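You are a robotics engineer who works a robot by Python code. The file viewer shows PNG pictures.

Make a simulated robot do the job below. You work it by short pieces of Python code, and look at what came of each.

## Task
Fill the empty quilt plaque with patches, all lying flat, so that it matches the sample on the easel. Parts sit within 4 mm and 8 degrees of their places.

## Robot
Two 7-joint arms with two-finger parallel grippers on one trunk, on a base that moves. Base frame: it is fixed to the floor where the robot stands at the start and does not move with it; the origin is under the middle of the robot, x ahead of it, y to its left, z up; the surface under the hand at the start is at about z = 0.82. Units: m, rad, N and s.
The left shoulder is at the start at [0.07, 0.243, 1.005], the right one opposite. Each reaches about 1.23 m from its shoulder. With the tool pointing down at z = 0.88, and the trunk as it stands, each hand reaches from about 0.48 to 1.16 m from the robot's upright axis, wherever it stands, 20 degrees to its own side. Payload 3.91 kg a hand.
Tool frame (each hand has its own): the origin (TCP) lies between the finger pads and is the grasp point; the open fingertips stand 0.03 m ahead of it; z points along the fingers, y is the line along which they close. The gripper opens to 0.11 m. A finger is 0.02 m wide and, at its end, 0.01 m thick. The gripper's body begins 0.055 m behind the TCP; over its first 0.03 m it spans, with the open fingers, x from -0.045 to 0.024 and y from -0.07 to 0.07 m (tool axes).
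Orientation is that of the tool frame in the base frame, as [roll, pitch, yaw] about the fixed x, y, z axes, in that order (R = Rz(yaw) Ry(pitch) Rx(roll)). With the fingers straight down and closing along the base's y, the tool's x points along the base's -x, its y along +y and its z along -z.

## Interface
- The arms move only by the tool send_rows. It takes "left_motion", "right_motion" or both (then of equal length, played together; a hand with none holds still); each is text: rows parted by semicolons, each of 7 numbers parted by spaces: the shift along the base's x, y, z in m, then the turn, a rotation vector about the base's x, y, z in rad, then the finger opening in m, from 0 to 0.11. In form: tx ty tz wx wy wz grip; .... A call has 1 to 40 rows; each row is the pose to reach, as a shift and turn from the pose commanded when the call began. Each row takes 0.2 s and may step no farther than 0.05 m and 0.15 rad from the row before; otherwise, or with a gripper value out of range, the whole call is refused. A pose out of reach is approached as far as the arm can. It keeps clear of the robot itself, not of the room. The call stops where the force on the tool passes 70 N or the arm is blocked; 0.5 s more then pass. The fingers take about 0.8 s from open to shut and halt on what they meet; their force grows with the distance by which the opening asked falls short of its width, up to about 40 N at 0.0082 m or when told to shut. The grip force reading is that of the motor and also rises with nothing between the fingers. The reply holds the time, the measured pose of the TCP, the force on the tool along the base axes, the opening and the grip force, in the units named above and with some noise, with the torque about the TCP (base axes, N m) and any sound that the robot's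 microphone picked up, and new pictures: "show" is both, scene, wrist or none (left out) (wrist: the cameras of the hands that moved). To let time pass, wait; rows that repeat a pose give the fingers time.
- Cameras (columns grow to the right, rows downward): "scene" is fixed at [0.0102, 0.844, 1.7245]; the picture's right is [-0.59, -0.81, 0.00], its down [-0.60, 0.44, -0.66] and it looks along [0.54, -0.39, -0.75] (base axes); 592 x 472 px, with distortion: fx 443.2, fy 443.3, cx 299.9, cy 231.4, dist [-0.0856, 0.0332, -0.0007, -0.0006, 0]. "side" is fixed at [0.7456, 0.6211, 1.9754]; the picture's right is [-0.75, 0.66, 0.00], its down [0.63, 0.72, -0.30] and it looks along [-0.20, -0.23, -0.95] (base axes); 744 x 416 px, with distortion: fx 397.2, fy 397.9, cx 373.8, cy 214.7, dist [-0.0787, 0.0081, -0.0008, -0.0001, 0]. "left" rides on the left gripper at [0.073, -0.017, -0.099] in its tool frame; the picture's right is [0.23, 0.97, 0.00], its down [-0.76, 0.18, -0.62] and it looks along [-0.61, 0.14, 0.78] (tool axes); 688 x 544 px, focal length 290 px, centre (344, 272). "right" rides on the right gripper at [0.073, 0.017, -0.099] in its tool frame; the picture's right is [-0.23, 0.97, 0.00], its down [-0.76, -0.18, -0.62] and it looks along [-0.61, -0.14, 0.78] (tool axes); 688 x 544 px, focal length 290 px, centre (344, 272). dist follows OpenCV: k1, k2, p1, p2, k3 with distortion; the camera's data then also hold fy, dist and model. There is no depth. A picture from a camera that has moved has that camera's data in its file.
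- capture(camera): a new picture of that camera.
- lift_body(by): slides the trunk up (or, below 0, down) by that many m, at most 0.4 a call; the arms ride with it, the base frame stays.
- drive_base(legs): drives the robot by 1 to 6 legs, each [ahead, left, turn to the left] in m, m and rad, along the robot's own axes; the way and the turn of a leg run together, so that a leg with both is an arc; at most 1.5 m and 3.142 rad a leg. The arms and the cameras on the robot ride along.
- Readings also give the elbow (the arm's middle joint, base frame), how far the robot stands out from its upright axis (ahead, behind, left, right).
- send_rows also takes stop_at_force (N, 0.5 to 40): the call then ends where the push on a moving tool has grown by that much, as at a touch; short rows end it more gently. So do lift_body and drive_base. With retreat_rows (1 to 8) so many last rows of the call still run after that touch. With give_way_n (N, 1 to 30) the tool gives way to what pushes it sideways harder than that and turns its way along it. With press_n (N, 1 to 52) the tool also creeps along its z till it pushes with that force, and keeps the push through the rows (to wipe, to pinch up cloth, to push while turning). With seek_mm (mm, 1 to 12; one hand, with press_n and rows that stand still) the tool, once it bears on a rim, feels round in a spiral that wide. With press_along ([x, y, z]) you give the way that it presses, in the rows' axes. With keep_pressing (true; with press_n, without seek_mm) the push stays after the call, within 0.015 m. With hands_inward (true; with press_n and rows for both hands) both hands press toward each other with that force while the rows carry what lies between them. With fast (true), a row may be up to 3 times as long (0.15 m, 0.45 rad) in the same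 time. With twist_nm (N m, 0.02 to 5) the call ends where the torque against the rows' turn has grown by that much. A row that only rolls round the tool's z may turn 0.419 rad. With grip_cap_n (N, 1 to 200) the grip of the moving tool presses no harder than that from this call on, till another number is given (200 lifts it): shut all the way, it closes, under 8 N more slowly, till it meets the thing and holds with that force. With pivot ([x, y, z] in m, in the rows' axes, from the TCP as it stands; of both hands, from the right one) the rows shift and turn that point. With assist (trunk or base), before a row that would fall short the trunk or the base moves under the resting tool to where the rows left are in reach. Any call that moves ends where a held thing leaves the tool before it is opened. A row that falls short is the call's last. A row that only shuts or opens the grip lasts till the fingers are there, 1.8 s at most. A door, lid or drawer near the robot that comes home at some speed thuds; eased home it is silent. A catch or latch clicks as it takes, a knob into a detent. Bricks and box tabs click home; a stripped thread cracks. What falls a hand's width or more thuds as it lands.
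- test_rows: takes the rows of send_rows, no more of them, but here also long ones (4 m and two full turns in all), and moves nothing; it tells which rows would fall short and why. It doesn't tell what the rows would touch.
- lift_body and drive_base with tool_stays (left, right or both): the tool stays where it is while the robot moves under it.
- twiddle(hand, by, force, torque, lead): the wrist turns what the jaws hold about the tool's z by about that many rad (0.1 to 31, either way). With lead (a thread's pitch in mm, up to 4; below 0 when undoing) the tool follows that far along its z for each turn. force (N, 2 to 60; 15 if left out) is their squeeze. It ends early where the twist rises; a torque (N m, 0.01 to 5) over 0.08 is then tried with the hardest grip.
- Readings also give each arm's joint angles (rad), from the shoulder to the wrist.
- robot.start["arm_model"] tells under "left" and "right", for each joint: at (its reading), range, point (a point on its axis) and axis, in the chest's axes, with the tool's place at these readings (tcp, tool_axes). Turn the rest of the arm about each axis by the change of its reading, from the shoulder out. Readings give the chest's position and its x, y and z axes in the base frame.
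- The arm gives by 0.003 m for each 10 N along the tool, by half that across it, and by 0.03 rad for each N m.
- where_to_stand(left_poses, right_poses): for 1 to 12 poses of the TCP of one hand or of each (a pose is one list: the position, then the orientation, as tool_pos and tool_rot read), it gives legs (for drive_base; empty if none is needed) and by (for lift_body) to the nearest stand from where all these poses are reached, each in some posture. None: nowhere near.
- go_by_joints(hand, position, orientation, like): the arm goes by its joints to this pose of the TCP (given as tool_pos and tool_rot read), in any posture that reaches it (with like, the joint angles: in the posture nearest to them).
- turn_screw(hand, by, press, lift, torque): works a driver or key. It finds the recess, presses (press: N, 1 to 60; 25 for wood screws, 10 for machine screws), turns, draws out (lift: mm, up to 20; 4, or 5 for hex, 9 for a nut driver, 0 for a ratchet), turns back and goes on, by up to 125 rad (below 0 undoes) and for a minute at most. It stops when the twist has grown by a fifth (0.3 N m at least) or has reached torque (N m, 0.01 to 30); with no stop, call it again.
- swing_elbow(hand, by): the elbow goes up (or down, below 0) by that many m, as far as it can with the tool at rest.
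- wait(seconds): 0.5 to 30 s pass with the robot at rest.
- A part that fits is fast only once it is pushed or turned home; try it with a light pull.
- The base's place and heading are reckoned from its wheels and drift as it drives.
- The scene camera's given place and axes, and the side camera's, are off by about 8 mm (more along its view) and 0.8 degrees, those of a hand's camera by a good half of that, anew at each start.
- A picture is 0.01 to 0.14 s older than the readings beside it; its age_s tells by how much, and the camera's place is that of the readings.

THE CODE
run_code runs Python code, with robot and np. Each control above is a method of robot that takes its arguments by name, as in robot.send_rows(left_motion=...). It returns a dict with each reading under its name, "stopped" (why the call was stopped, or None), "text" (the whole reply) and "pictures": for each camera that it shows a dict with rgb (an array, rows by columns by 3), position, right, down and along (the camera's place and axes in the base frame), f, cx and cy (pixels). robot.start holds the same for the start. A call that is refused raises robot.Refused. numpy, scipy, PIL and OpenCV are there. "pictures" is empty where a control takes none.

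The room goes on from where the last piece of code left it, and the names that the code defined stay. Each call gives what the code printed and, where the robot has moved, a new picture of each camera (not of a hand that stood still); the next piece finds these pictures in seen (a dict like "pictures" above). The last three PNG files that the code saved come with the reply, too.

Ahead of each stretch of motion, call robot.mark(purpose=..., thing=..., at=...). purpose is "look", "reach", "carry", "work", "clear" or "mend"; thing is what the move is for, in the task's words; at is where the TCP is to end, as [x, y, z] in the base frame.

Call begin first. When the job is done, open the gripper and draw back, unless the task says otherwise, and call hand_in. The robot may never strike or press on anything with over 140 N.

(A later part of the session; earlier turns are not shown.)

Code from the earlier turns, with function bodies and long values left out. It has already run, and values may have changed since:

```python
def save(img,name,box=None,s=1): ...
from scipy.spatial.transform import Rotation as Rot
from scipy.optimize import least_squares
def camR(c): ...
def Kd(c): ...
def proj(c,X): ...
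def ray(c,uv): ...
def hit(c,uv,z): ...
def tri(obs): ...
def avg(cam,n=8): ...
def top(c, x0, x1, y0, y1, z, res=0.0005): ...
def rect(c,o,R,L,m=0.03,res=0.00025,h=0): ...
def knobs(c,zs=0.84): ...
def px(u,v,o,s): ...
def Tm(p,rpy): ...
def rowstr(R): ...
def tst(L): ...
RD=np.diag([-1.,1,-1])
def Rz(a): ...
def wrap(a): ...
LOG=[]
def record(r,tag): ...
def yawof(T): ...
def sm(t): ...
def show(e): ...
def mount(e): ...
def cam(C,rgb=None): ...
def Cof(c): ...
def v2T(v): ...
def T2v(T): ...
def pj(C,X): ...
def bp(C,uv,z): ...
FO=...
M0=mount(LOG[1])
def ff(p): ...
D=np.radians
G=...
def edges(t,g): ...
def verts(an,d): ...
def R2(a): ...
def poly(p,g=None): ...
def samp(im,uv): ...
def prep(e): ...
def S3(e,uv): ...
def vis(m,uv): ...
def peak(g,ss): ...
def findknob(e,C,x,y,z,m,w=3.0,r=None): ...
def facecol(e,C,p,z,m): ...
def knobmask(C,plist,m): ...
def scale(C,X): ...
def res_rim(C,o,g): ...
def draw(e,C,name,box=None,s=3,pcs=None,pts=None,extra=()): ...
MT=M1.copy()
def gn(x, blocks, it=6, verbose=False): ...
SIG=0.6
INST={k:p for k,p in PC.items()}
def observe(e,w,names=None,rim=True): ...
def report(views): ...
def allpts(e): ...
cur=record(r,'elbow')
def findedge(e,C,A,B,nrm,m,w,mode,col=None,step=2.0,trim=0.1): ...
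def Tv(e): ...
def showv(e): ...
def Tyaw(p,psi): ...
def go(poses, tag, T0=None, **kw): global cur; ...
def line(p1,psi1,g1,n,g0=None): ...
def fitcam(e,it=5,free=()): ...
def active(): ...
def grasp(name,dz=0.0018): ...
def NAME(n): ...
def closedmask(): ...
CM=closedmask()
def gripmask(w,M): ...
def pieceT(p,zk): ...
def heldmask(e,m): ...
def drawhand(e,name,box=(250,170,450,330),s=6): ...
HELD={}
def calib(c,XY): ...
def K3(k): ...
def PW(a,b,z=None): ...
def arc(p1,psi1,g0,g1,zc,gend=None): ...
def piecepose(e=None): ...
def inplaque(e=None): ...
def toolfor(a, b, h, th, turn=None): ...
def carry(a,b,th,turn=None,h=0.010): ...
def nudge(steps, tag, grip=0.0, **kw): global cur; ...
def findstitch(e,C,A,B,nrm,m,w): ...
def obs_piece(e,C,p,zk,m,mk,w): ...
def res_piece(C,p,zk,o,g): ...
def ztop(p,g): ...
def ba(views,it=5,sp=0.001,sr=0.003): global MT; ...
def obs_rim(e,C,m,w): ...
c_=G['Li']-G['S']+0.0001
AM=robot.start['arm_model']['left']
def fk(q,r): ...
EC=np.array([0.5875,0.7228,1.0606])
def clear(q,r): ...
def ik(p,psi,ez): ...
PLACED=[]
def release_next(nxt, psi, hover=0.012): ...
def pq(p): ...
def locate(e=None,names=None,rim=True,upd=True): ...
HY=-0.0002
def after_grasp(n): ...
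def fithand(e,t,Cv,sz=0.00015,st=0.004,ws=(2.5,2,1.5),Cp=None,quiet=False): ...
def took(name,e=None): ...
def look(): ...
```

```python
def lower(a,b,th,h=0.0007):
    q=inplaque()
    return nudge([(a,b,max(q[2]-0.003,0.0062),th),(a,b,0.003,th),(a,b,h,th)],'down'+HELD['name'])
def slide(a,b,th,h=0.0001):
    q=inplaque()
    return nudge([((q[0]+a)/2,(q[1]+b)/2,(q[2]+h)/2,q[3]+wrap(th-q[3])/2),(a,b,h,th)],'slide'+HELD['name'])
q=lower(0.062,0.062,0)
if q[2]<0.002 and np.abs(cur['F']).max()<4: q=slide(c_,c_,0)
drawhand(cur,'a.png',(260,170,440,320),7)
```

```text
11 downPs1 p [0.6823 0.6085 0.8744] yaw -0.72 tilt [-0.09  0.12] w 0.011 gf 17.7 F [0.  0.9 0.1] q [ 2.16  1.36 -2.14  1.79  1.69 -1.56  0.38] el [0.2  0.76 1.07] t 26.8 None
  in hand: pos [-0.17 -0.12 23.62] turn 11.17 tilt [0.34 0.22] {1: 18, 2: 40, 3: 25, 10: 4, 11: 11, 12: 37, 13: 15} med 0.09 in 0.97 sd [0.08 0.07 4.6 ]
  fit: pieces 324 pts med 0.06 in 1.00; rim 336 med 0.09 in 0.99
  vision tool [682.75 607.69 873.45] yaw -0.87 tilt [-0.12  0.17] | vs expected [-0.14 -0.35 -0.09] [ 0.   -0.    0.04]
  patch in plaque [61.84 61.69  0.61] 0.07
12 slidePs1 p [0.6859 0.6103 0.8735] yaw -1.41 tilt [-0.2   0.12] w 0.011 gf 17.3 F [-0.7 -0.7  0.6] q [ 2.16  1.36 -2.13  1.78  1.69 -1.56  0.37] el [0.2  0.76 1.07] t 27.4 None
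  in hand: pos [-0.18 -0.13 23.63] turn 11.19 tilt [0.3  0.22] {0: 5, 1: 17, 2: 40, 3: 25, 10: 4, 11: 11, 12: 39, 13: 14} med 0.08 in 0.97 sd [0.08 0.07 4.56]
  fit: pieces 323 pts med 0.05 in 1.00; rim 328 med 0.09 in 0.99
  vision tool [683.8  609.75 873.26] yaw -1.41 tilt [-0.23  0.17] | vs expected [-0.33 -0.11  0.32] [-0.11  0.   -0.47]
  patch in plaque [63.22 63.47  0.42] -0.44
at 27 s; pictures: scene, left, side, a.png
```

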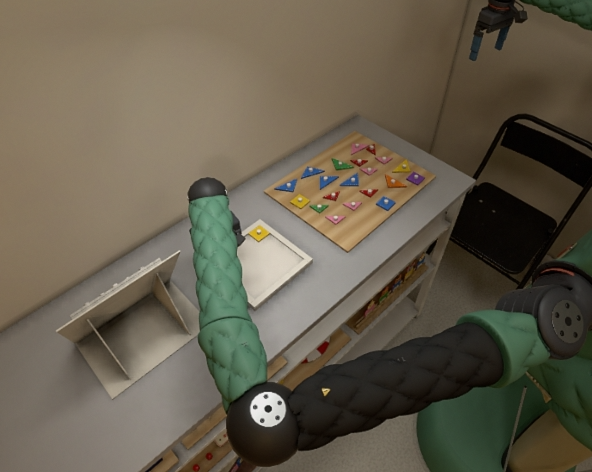

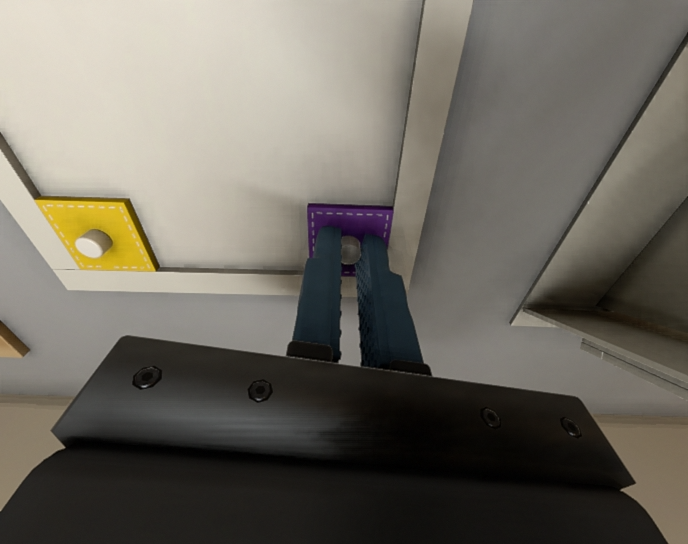

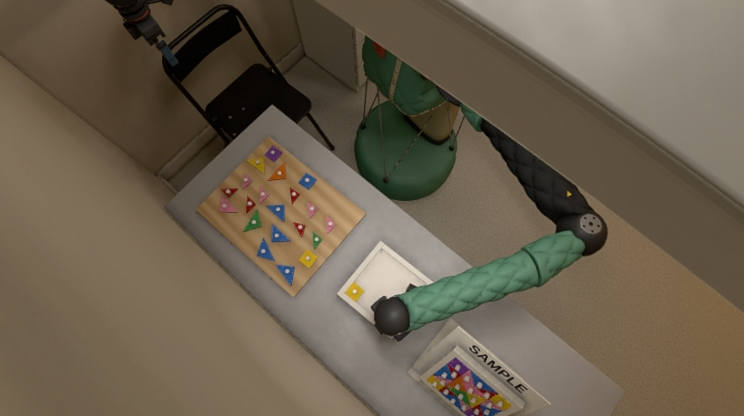

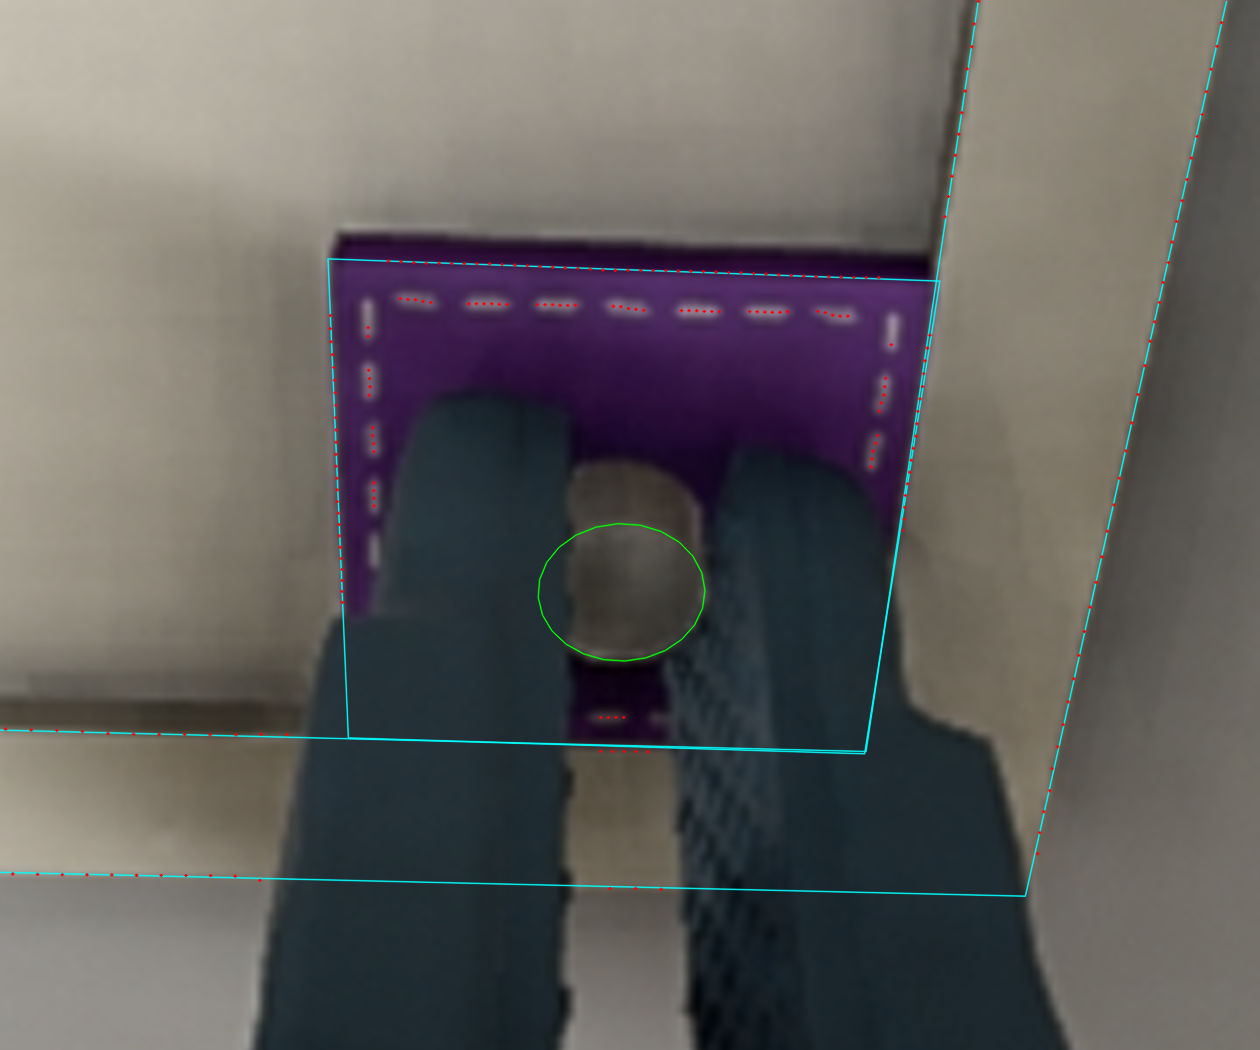

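```python
def letgo():
    name=HELD['name']; P,th=piecepose(); key=name+'*'
    INST[key]=dict(t=HELD['t'],x=P[0,3],y=P[1,3],th=th,where='plaque',live=True); PLACED.append(key)
    robot.mark(purpose='clear',thing=NAME(name),at=[float(v) for v in Tv(cur)[:3,3]+[0,0,0.03]])
    HELD.clear()
    robot.send_rows(left_motion='0 0 0 0 0 0 0.019',show='none')
def fetch(nxt,psi):
    letgo()
    p=INST[nxt]; zg=G['zk']-G['hk']+0.0019+0.03; tgt=np.array([p['x'],p['y'],zg])
    robot.mark(purpose='reach',thing=NAME(nxt),at=[float(v) for v in tgt])
    L=arc(tgt+[0,0,0.014],psi,0.019,0.024,0.912)
    L+=[(tgt+[0,0,0.004],psi,0.024),(tgt,psi,0.024),(tgt,psi,0.0)]
    go(L,'grasp'+nxt); after_grasp(nxt)
fetch('Ys2',0.0)
carry(-0.0618,0.0618,0.0)
drawhand(cur,'a.png',(0,80,520,340),3)
```

```text
13 graspYs2 p [0.7477 0.3219 0.8656] yaw 0.26 tilt [0.15 0.  ] w 0.011 gf 14.6 F [ 0.4 -0.2  0.8] q [ 2.06  0.94 -2.11  1.88  1.8  -1.37  0.84] el [0.38 0.66 1.15] t 32.8 None
  fit: pieces 1217 pts med 0.10 in 0.99; rim 119 med 0.10 in 1.00
  vision tool [747.02 321.62 864.92] yaw 0.23 tilt [ 0.2  -0.07] | vs expected [-0.71  1.16  0.15] [ 0.2  -0.07  0.23]
   Ys1* now [63.50 -63.15 -0.08] moved [-0.07 0.38 -0.05]
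  in hand: pos [-0.37 -0.15 23.52] turn 13.59 tilt [0.07 0.16] {0: 6, 1: 17, 2: 40, 3: 23, 11: 12, 12: 40, 13: 12} med 0.06 in 1.00 sd [0.08 0.07 4.58]
14 overYs2 p [0.5614 0.5859 0.8818] yaw -3.01 tilt [ 0.15 -0.07] w 0.011 gf 13.5 F [ 0.2 -0.2 -0.5] q [ 2.23  1.59 -2.08  2.07  1.63 -1.7   0.44] el [0.1  0.78 1.01] t 36.6 None
  in hand: pos [-0.35 -0.18 23.49] turn 13.44 tilt [0.05 0.11] {0: 6, 1: 18, 2: 40, 3: 23, 11: 9, 12: 40, 13: 13} med 0.12 in 1.00 sd [0.08 0.07 4.71]
  fit: pieces 83 pts med 0.15 in 0.89; rim 336 med 0.08 in 1.00
  vision tool [560.3  584.16 882.52] yaw -3.01 tilt [ 0.25 -0.23] | vs expected [-0.5  -1.69 -0.22] [ 0.25 -0.23  0.35]
  patch in plaque [-62.51  60.29   9.81] 0.20
at 37 s; pictures: scene, left, side, a.png
```

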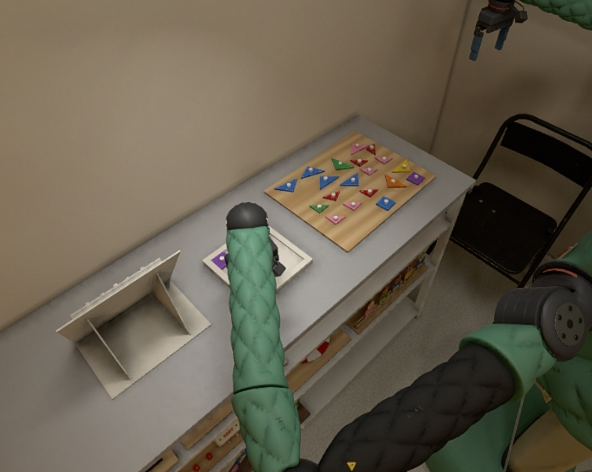

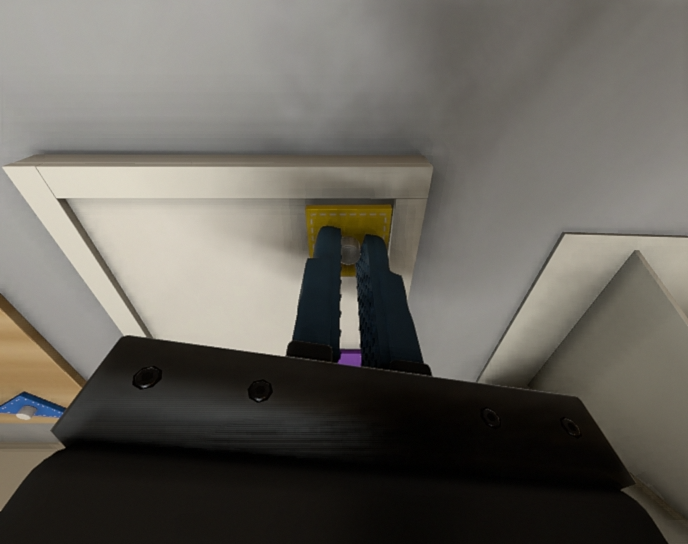

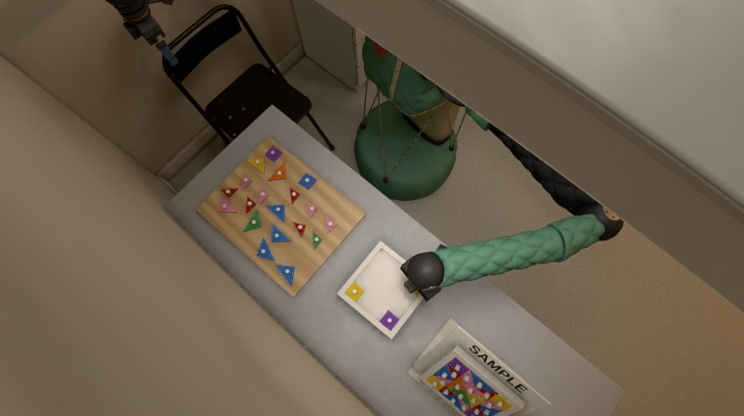

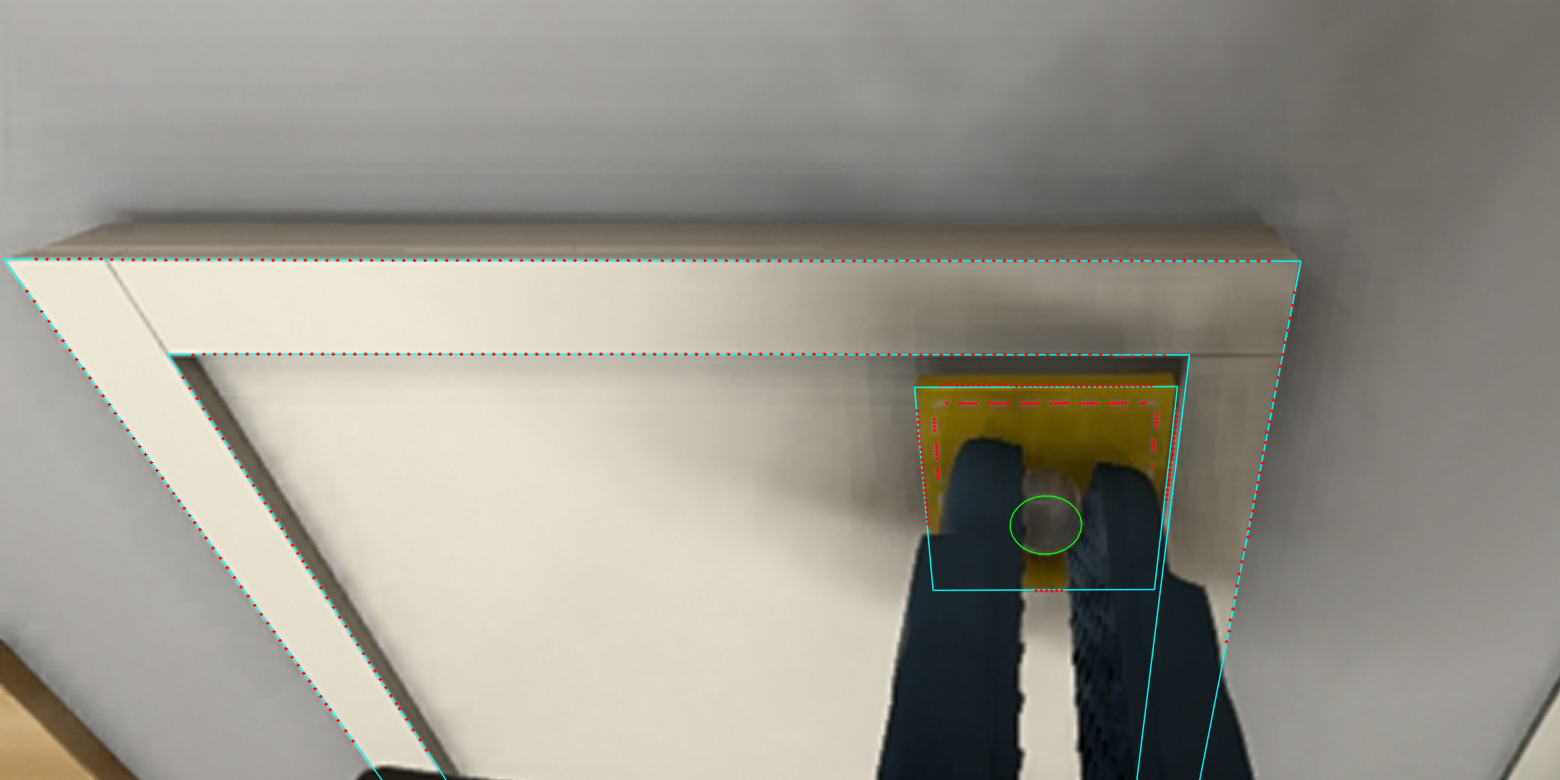

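```python
def after_grasp(n):
    assert 0.009<cur['w']<0.0125 and not cur['stopped'],cur['text']
    locate(names=[k for k in active() if k!=n and INST[k]['where']=='tray']); took(n)
q0=R2(G['pth'])@[0.06357,-0.06352]+[G['px'],G['py']]; INST['Ys1*'].update(x=q0[0],y=q0[1])
q=lower(-0.062,0.062,0)
if q[2]<0.002 and np.abs(cur['F']).max()<4: q=slide(-c_,c_,0)
drawhand(cur,'a.png',(260,170,440,320),7)
```

```text
15 downYs2 p [0.5632 0.5865 0.8726] yaw -3.53 tilt [0.04 0.06] w 0.011 gf 13.7 F [-0.3  0.7 -0.3] q [ 2.22  1.59 -2.09  2.07  1.62 -1.69  0.42] el [0.1  0.79 1.01] t 37.5 None
  in hand: pos [-0.41 -0.20 23.53] turn 13.50 tilt [0.04 0.12] {0: 6, 1: 19, 2: 40, 3: 23, 11: 9, 12: 40, 13: 13} med 0.05 in 0.99 sd [0.08 0.07 4.54]
  fit: pieces 74 pts med 0.13 in 0.92; rim 315 med 0.13 in 1.00
  vision tool [561.71 586.08 873.39] yaw -3.56 tilt [ 0.16 -0.13] | vs expected [ 1.21  0.14 -0.02] [-0.1   0.11 -0.35]
  patch in plaque [-60.79  61.86   0.64] -0.29
16 slideYs2 p [0.5591 0.5875 0.8727] yaw -3.53 tilt [ 0.03 -0.  ] w 0.011 gf 13.5 F [ 1.6 -0.9  1.1] q [ 2.22  1.6  -2.09  2.07  1.62 -1.69  0.42] el [0.1  0.78 1.  ] t 38.2 None
  in hand: pos [-0.46 -0.17 23.53] turn 13.54 tilt [0.06 0.14] {0: 6, 1: 18, 2: 40, 3: 23, 11: 8, 12: 41, 13: 13} med 0.12 in 1.00 sd [0.08 0.07 4.61]
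  fit: pieces 74 pts med 0.13 in 0.91; rim 310 med 0.10 in 1.00
  vision tool [559.18 587.18 873.23] yaw -3.56 tilt [ 0.2  -0.21] | vs expected [ 0.52 -0.09  0.38] [ 0.05 -0.08 -0.28]
  patch in plaque [-62.98  63.43   0.48] -0.24
at 38 s; pictures: scene, left, side, a.png
```

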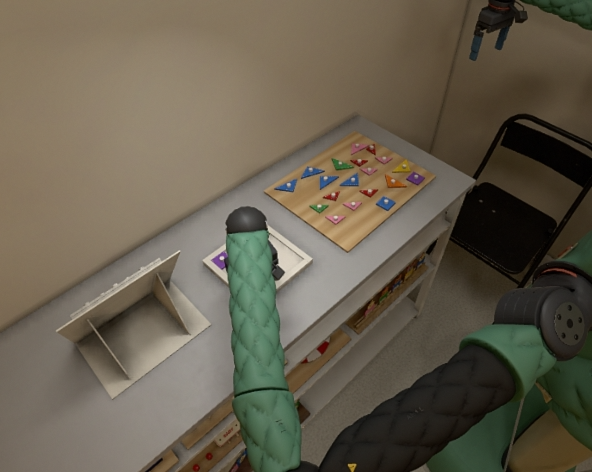

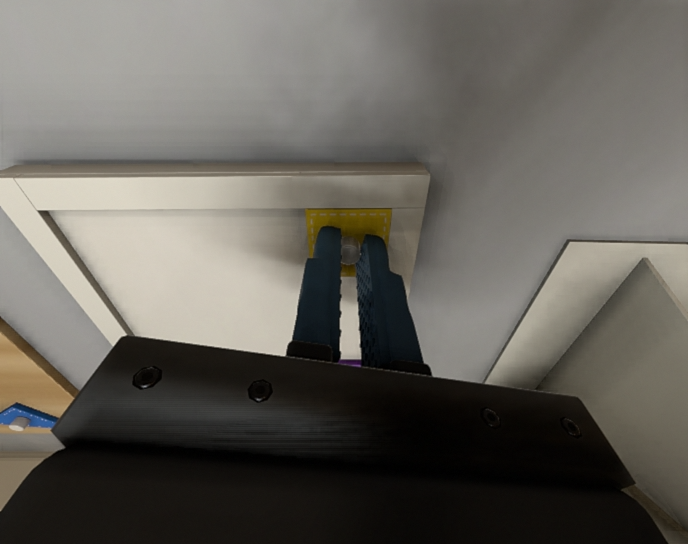

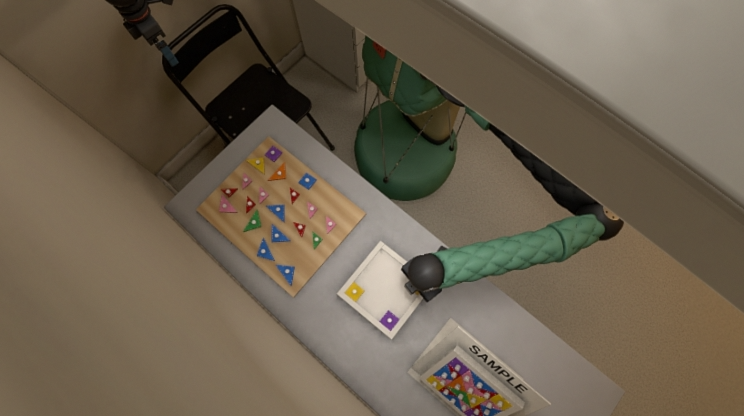

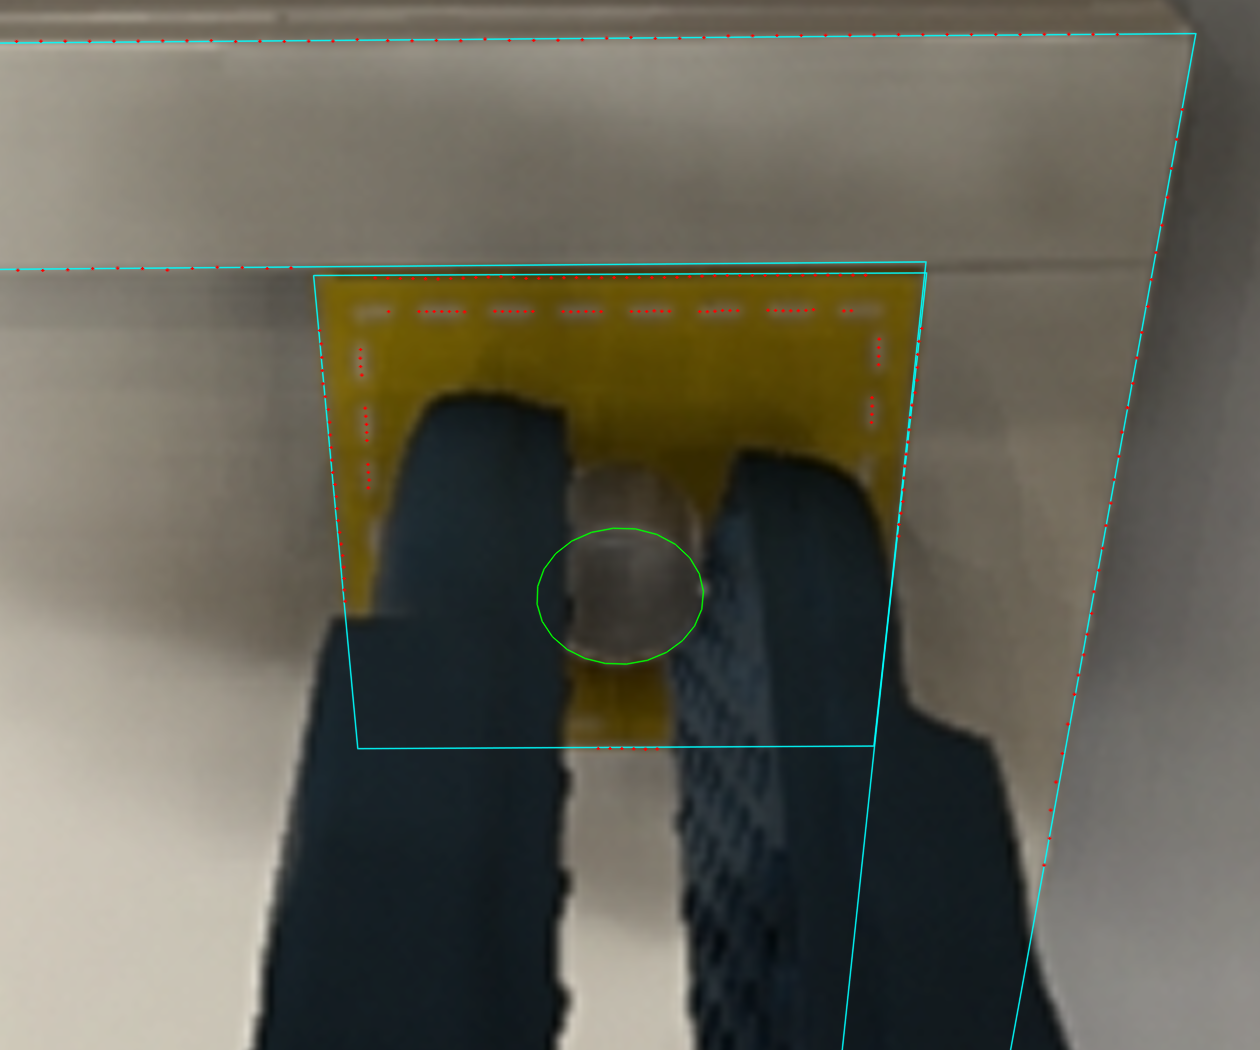

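```python
q=nudge([(-c_,c_-0.0001,0.0006,0)],'snugYs2')
drawhand(cur,'a.png',(260,170,440,320),7)
```

```text
17 snugYs2 p [0.559  0.5876 0.8728] yaw -3.19 tilt [-0.09 -0.05] w 0.011 gf 13.6 F [ 1.6 -2.3  0.4] q [ 2.22  1.6  -2.08  2.07  1.62 -1.69  0.43] el [0.09 0.78 1.  ] t 38.5 None
  in hand: pos [-0.50 -0.18 23.54] turn 13.38 tilt [0.07 0.14] {0: 6, 1: 18, 2: 40, 3: 23, 11: 10, 12: 38, 13: 14} med 0.12 in 1.00 sd [0.08 0.07 4.79]
  fit: pieces 72 pts med 0.15 in 0.92; rim 309 med 0.08 in 0.99
  vision tool [559.   587.32 873.22] yaw -3.15 tilt [ 0.06 -0.17] | vs expected [ 0.41  0.2  -0.14] [-0.14  0.04  0.16]
  patch in plaque [-63.13  63.52   0.46] -0.00
at 38 s; pictures: scene, side, a.png
```

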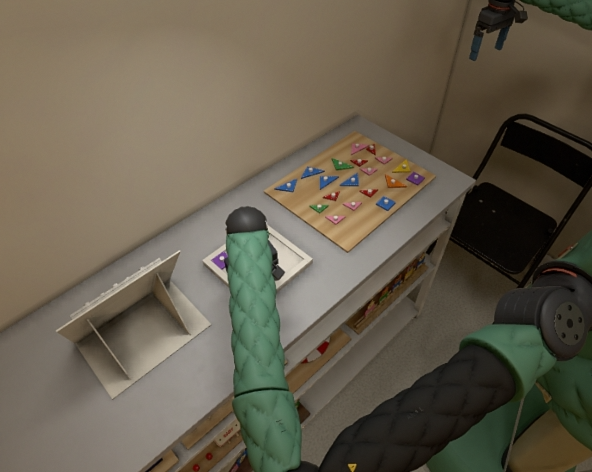

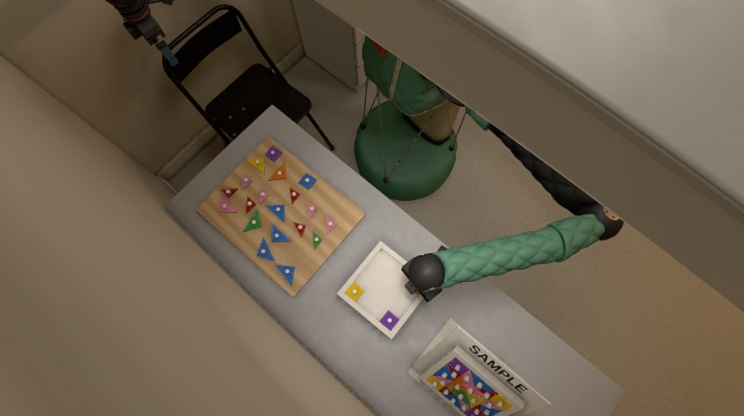

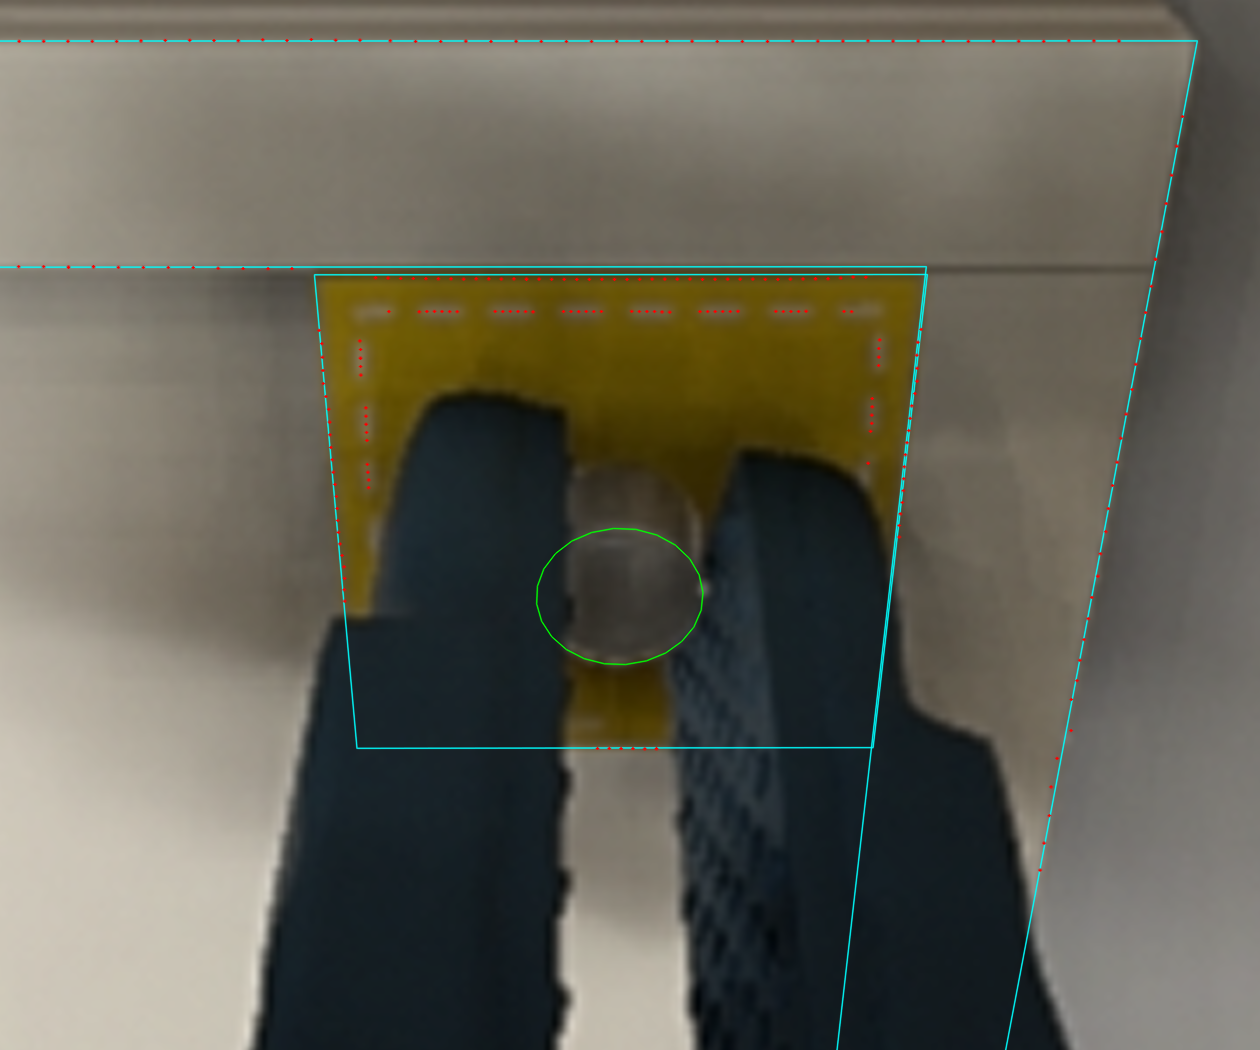

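```python
G['hp']=0.0004
def ztop(p,g): return g['zk'] if p['where']=='tray' else g['zr']+g['hp']+g['hk']
fetch('Ps2',0.0)
carry(-0.0615,-0.0618,0.0)
drawhand(cur,'a.png',(170,80,688,340),3)
```

```text
18 graspPs2 p [ 0.6224 -0.0225  0.8648] yaw 0.44 tilt [-0.09 -0.  ] w 0.0104 gf 18.7 F [ 0.4 -1.2  2.9] q [ 2.05  0.44 -1.98  2.05  1.87 -1.21  1.46] el [0.52 0.44 1.22] t 46.2 None
  fit: pieces 875 pts med 0.09 in 0.99; rim 0 med 0.00 in 0.00
  vision tool [622.68 -22.77 864.96] yaw 0.26 tilt [-0.07  0.02] | vs expected [-0.32  0.23  0.18] [-0.07  0.02  0.26]
  in hand: pos [-0.38 -0.27 23.53] turn 11.40 tilt [-0.08 -0.02] {0: 5, 1: 17, 2: 40, 3: 19, 11: 9, 12: 36, 13: 11} med 0.08 in 0.96 sd [0.08 0.07 4.66]
19 overPs2 p [0.5821 0.4656 0.8827] yaw -1.35 tilt [0.04 0.06] w 0.0104 gf 18.4 F [-0.2 -0.3 -0.4] q [ 2.25  1.4  -2.15  2.16  1.7  -1.58  0.71] el [0.18 0.77 1.06] t 50.9 None
  in hand: pos [-0.36 -0.26 23.52] turn 11.50 tilt [-0.13 -0.02] {0: 5, 1: 17, 2: 36, 3: 25, 10: 5, 11: 9, 12: 38, 13: 15} med 0.12 in 1.00 sd [0.08 0.07 4.59]
  fit: pieces 757 pts med 0.08 in 0.99; rim 372 med 0.13 in 1.00
  vision tool [582.33 464.6  882.95] yaw -1.31 tilt [ 0.06 -0.03] | vs expected [-0.7   0.22  0.19] [ 0.06 -0.03 -0.14]
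   Ys2* now [-63.46 63.16 0.05] moved [-0.33 -0.35 0.05]
  patch in plaque [-62.16 -61.42  10.21] -0.04
at 51 s; pictures: scene, left, side, a.png
```

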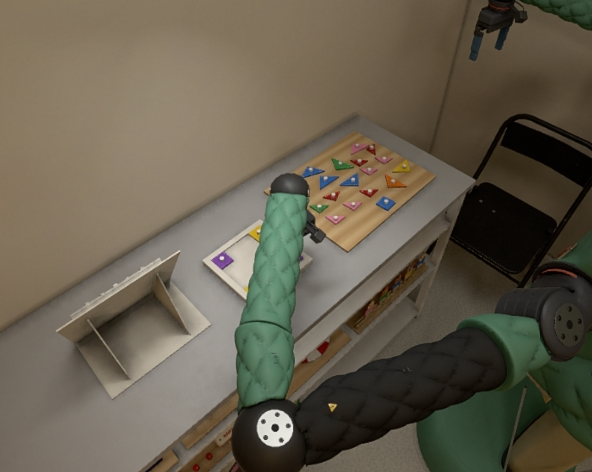

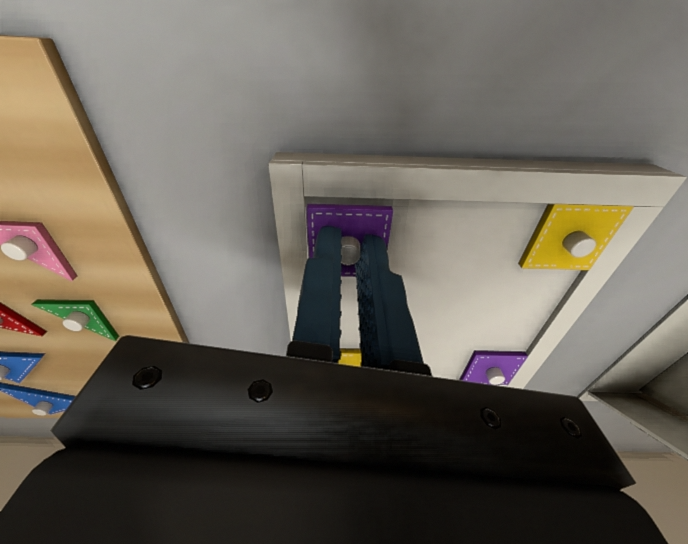

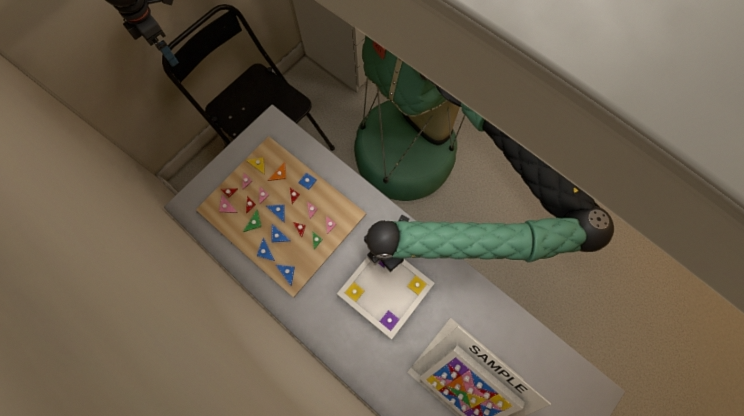

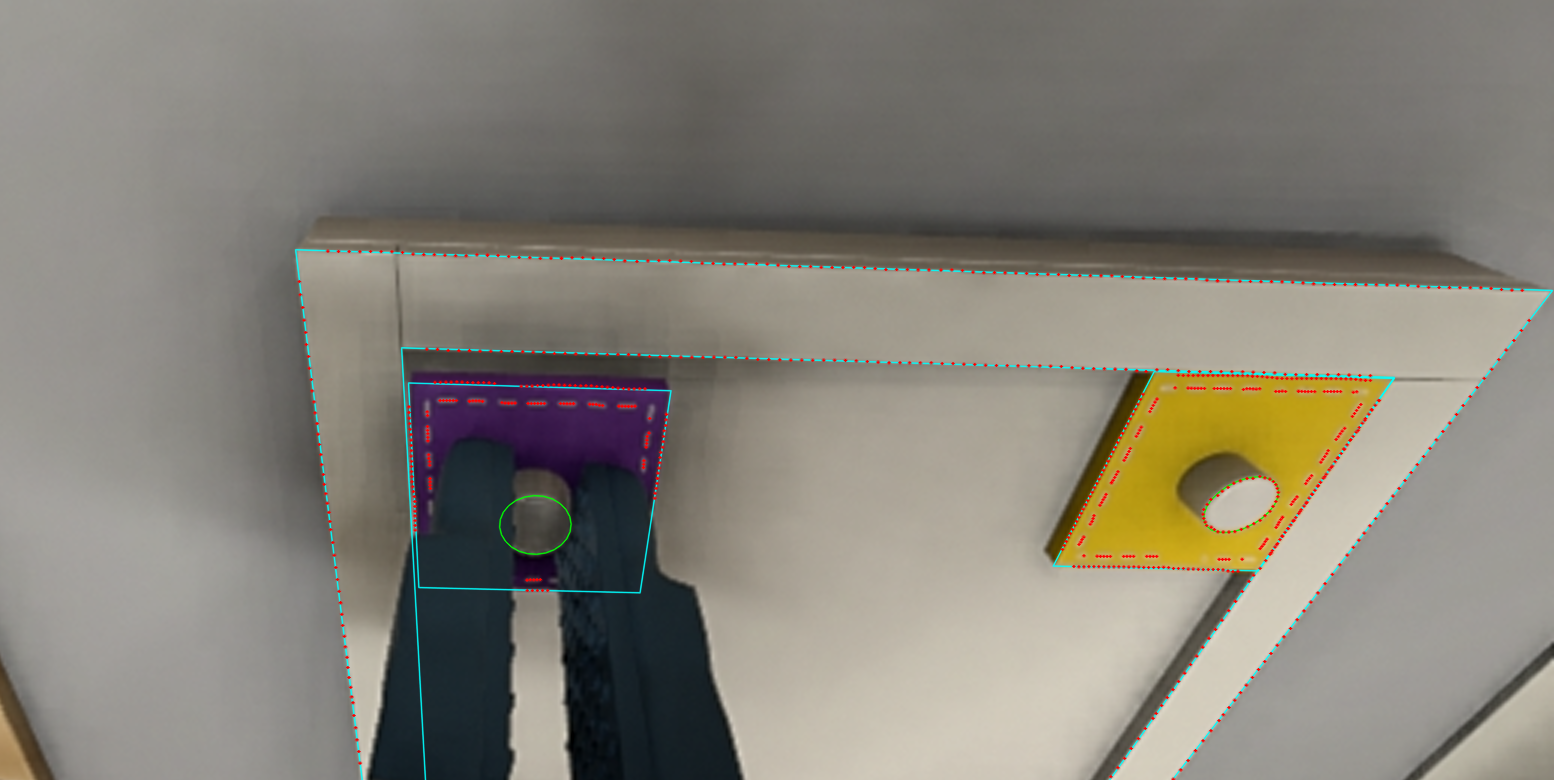

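```python
GK=['S','sh','sl','Bh','Bl','r','hk','zk','zr','Li','Lo','px','py','pth','ins','hs','hp']
def ba(views,it=5,sp=0.001,sr=0.003):
    global MT
    names=sorted({k for e in views for k in e['obs']})
    x=np.r_[np.zeros(6),0.0096,0.001,[G[k] for k in GK]]; ig={k:8+i for i,k in enumerate(GK)}; ip={}
    for k in names: ip[k]=len(x); x=np.r_[x,INST[k]['x'],INST[k]['y'],INST[k]['th']]
    iv=[]
    for e in views: iv.append(len(x)); x=np.r_[x,np.zeros(6)]
    B=[]; Mb=MT.copy(); x0=x.copy()
    def fing(v):
        M=Mb@v2T(v[:6]); return np.r_[np.ravel([(pj(M,[sx*v[6],sy*(w/2+v[7]),0.03])-uv) for sx,sy,w,uv in FO])/0.5,(v[6]-0.01)/0.001,v[7]/0.001,T2v(np.linalg.inv(M0)@M)[3:]/0.01]
    B.append((list(range(8)),fing,None))
    B.append((list(range(8,8+len(GK))),lambda v:(v-x0[8:8+len(GK)])/0.01,None))
    for k in names: B.append((list(range(ip[k],ip[k]+3)),lambda v,k=k:(v-x0[ip[k]:ip[k]+3])/[.003,.003,.1],None))
    for e,i0 in zip(views,iv):
        ci=list(range(i0,i0+6)); Cb=e['C'].copy()
        def pri(v,e=e,Cb=Cb):
            T=Cb@v2T(v[:6])@np.linalg.inv(Mb@v2T(v[6:])); Tr=e.get('Tb',e['T'])
            return np.r_[(T[:3,3]-Tr[:3,3])/sp,Rot.from_matrix(T[:3,:3]@Tr[:3,:3].T).as_rotvec()/sr]
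        B.append((ci+list(range(6)),pri,None))
        for k,o in e['obs'].items():
            p=INST[k]; gk=(['S'] if p['t']=='S' else [p['t']+'h',p['t']+'l'])+['r','hk','ins','hs']+(['zk'] if p['where']=='tray' else ['zr','hp'])
            def f(v,o=o,p=p,gk=gk,Cb=Cb):
                g=dict(G); g.update(zip(gk,v[9:])); q=dict(p,x=v[6],y=v[7],th=v[8])
                return res_piece(Cb@v2T(v[:6]),q,ztop(q,g),o,g)/SIG
            B.append((ci+list(range(ip[k],ip[k]+3))+[ig[a] for a in gk],f,0.8))
        if e['rim']:
            gk=['zr','Li','Lo','px','py','pth']
            def f(v,o=e['rim'],gk=gk,Cb=Cb):
                g=dict(G); g.update(zip(gk,v[6:])); return res_rim(Cb@v2T(v[:6]),o,g)/SIG
            B.append((ci+[ig[a] for a in gk],f,0.8))
    x,cov=gn(x,B,it); sd=np.sqrt(np.diag(cov))
    MT=Mb@v2T(x[:6])
    for k in GK: G[k]=x[ig[k]]
    for k in names: INST[k].update(x=x[ip[k]],y=x[ip[k]+1],th=x[ip[k]+2])
    for e,i0 in zip(views,iv): e['C']=e['C']@v2T(x[i0:i0+6])
    return {k:sd[ig[k]] for k in GK},x[6:8]
VIEWS=[LOG[i] for i in (0,1,3,5,6,8,10,11,13,14,15,18,19)]
for w in (2.5,1.5):
    for e in VIEWS: observe(e,w)
    sd,fw=ba(VIEWS,3)
report(VIEWS)
def plaque():
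    for k in PLACED: q=pq(INST[k]); print('%s [%.2f %.2f %.2f]'%(k,q[0]*1e3,q[1]*1e3,np.degrees(q[2])),end='  ')
    print()
plaque(); print({k:round(float(v)*1e3,2) for k,v in sd.items()})
```

```text
mount [ 0.0794 -0.0219 -0.0943] [ 0.0036  0.0043 -0.0011]
{'S': 0.02073, 'sh': 0.01207, 'sl': 0.01201, 'Bh': 0.01717, 'Bl': 0.01715, 'r': 0.0059, 'hk': 0.00857, 'zk': 0.84106, 'zr': 0.84034, 'Li': 0.08435, 'Lo': 0.09985, 'px': 0.63332, 'py': 0.53655, 'pth': 0.17724, 'zf': 0.84071, 'ins': 0.00271, 'hs': 0.00013, 'hp': 0.00016}
start 1085 0.05 327 0.07 vs tool [-0.9  1.4 -0.1] [-2.   0.9  0.1] vs cam [ 0.5 -0.9  0.2] [0.8 0.7 1.9]
app0 1807 0.07 289 0.09 vs tool [-0.4 -0.   0.5] [2.  0.2 0. ] vs cam [-0.4 -0.   0.5] [2.  0.2 0. ]
hoverYs1 1477 0.07 153 0.08 vs tool [ 0.4  1.1 -1.3] [-0.7 -2.4  0.2] vs cam [-0.   0.7 -0.3] [ 0.8 -1.3  1.1]
overYs1 376 0.05 322 0.09 vs tool [-0.   1.1 -0.7] [-1.8  1.5  1.9] vs cam [ 1.1 -1.1  0.5] [ 1.4  1.5 -0.3]
downYs1 334 0.05 313 0.10 vs tool [ 0.1  0.4 -0.6] [-1.2  1.7  1.3] vs cam [ 1.2 -1.1 -0.5] [-1.6  0.7 -0.3]
hoverPs1 1273 0.08 106 0.13 vs tool [1.3 0.7 0.4] [0.6 0.3 0.1] vs cam [ 1.8 -1.1  0.5] [ 1.6  0.3 -0.5]
overPs1 316 0.05 361 0.10 vs tool [-0.2  0.7 -0.3] [-0.7  0.6 -1.8] vs cam [-0.5 -0.8  0.4] [-0.2  2.8 -1.4]
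downPs1 324 0.05 338 0.08 vs tool [ 0.8 -0.1 -1. ] [-0.8  0.8 -2.2] vs cam [ 0.4 -0.7  0.5] [0.5 2.1 0.5]
graspYs2 1215 0.07 119 0.10 vs tool [-0.6  0.  -0.9] [ 0.4 -1.  -0.5] vs cam [-0.2  0.  -0.1] [ 0.1 -1.1 -2.6]
overYs2 83 0.11 336 0.08 vs tool [-0.9 -0.8  0.6] [ 0.8 -2.1  0.3] vs cam [-1.1 -0.5 -0.2] [ 1.  -0.7  0.6]
downYs2 74 0.13 316 0.12 vs tool [-1.3  0.5  0.6] [ 0.7 -2.2 -0.4] vs cam [ 0.3 -0.6  0.4] [ 3.7 -1.5  1.1]
graspPs2 869 0.07 0 0.00 vs tool [-0.4  0.2 -0.1] [-0.7 -0.8 -3.1] vs cam [ 0.  -0.6 -0.1] [-0.9  1.7 -0.2]
overPs2 755 0.07 373 0.12 vs tool [ 0.3 -0.3  0.1] [-0.2 -1.   1.2] vs cam [ 0.3 -0.6  1.4] [ 0.9 -2.  -0.4]
Ys1* [63.55 -63.50 0.00]  Ps1* [63.23 63.38 -0.04]  Ys2* [-63.43 63.48 0.04]  
{'S': 0.03, 'sh': 0.04, 'sl': 0.03, 'Bh': 0.06, 'Bl': 0.05, 'r': 0.01, 'hk': 0.02, 'zk': 0.63, 'zr': 0.63, 'Li': 0.11, 'Lo': 0.12, 'px': 0.45, 'py': 0.34, 'pth': 1.15, 'ins': 0.02, 'hs': 0.02, 'hp': 0.04}
at 51 s; pictures: none, as the robot has not moved
```

```python
def slide(a,b,th,h=0.0003):
    q=inplaque()
    return nudge([((q[0]+a)/2,(q[1]+b)/2,(q[2]+h)/2,q[3]+wrap(th-q[3])/2),(a,b,h,th)],'slide'+HELD['name'])
c_=G['Li']-G['S']+0.0001
look()
q=lower(-0.0618,-0.062,0,h=0.0009)
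if q[2]<0.002 and np.abs(cur['F']).max()<4: q=slide(-c_,-c_,0)
drawhand(cur,'a.png',(260,170,440,320),7)
```

```text
in hand: pos [-0.42 -0.24 23.57] turn 11.40 tilt [-0.15 -0.05] {0: 5, 1: 17, 2: 36, 3: 25, 10: 5, 11: 9, 12: 38, 13: 15} med 0.13 in 1.00 sd [0.08 0.07 4.62]
  fit: pieces 753 pts med 0.07 in 0.99; rim 373 med 0.12 in 1.00
  vision tool [582.38 465.28 882.81] yaw -1.29 tilt [ 0.03 -0.01] | vs expected [-0.65  0.91  0.06] [ 0.03 -0.01 -0.12]
  patch in plaque [-62.34 -61.48  10.33] -0.04
20 downPs2 p [0.5831 0.4644 0.874 ] yaw -1.12 tilt [0.04 0.06] w 0.0104 gf 18.6 F [-0.5  0.   0.8] q [ 2.23  1.4  -2.15  2.16  1.69 -1.57  0.71] el [0.18 0.77 1.06] t 51.7 None
  in hand: pos [-0.48 -0.23 23.60] turn 11.31 tilt [-0.13 -0.05] {0: 5, 1: 17, 2: 40, 3: 24, 10: 5, 11: 9, 12: 37, 13: 15} med 0.07 in 1.00 sd [0.08 0.07 4.46]
  fit: pieces 671 pts med 0.07 in 0.98; rim 355 med 0.14 in 0.99
  vision tool [583.43 465.4  873.01] yaw -1.27 tilt [-0.01  0.03] | vs expected [ 0.42  0.53 -0.37] [-0.03  0.04 -0.02]
  patch in plaque [-61.24 -61.56   0.5 ] -0.11
21 slidePs2 p [0.5813 0.4628 0.8722] yaw -1.12 tilt [ 0.03 -0.06] w 0.0104 gf 18.4 F [ 1.8 -0.1  0. ] q [ 2.23  1.4  -2.15  2.17  1.69 -1.57  0.72] el [0.18 0.77 1.06] t 52.4 None
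  in hand: pos [-0.53 -0.18 23.62] turn 11.48 tilt [-0.08 -0.08] {0: 5, 1: 17, 2: 30, 3: 24, 10: 4, 11: 9, 12: 37, 13: 14} med 0.13 in 0.79 sd [0.09 0.07 4.97]
  fit: pieces 692 pts med 0.07 in 0.98; rim 340 med 0.13 in 0.99
  vision tool [581.45 463.14 872.91] yaw -1.26 tilt [ 0.02 -0.02] | vs expected [0.08 0.31 0.1 ] [ 0.03 -0.05 -0.11]
  patch in plaque [-63.51 -63.39   0.38] 0.06
at 52 s; pictures: scene, left, side, a.png
```

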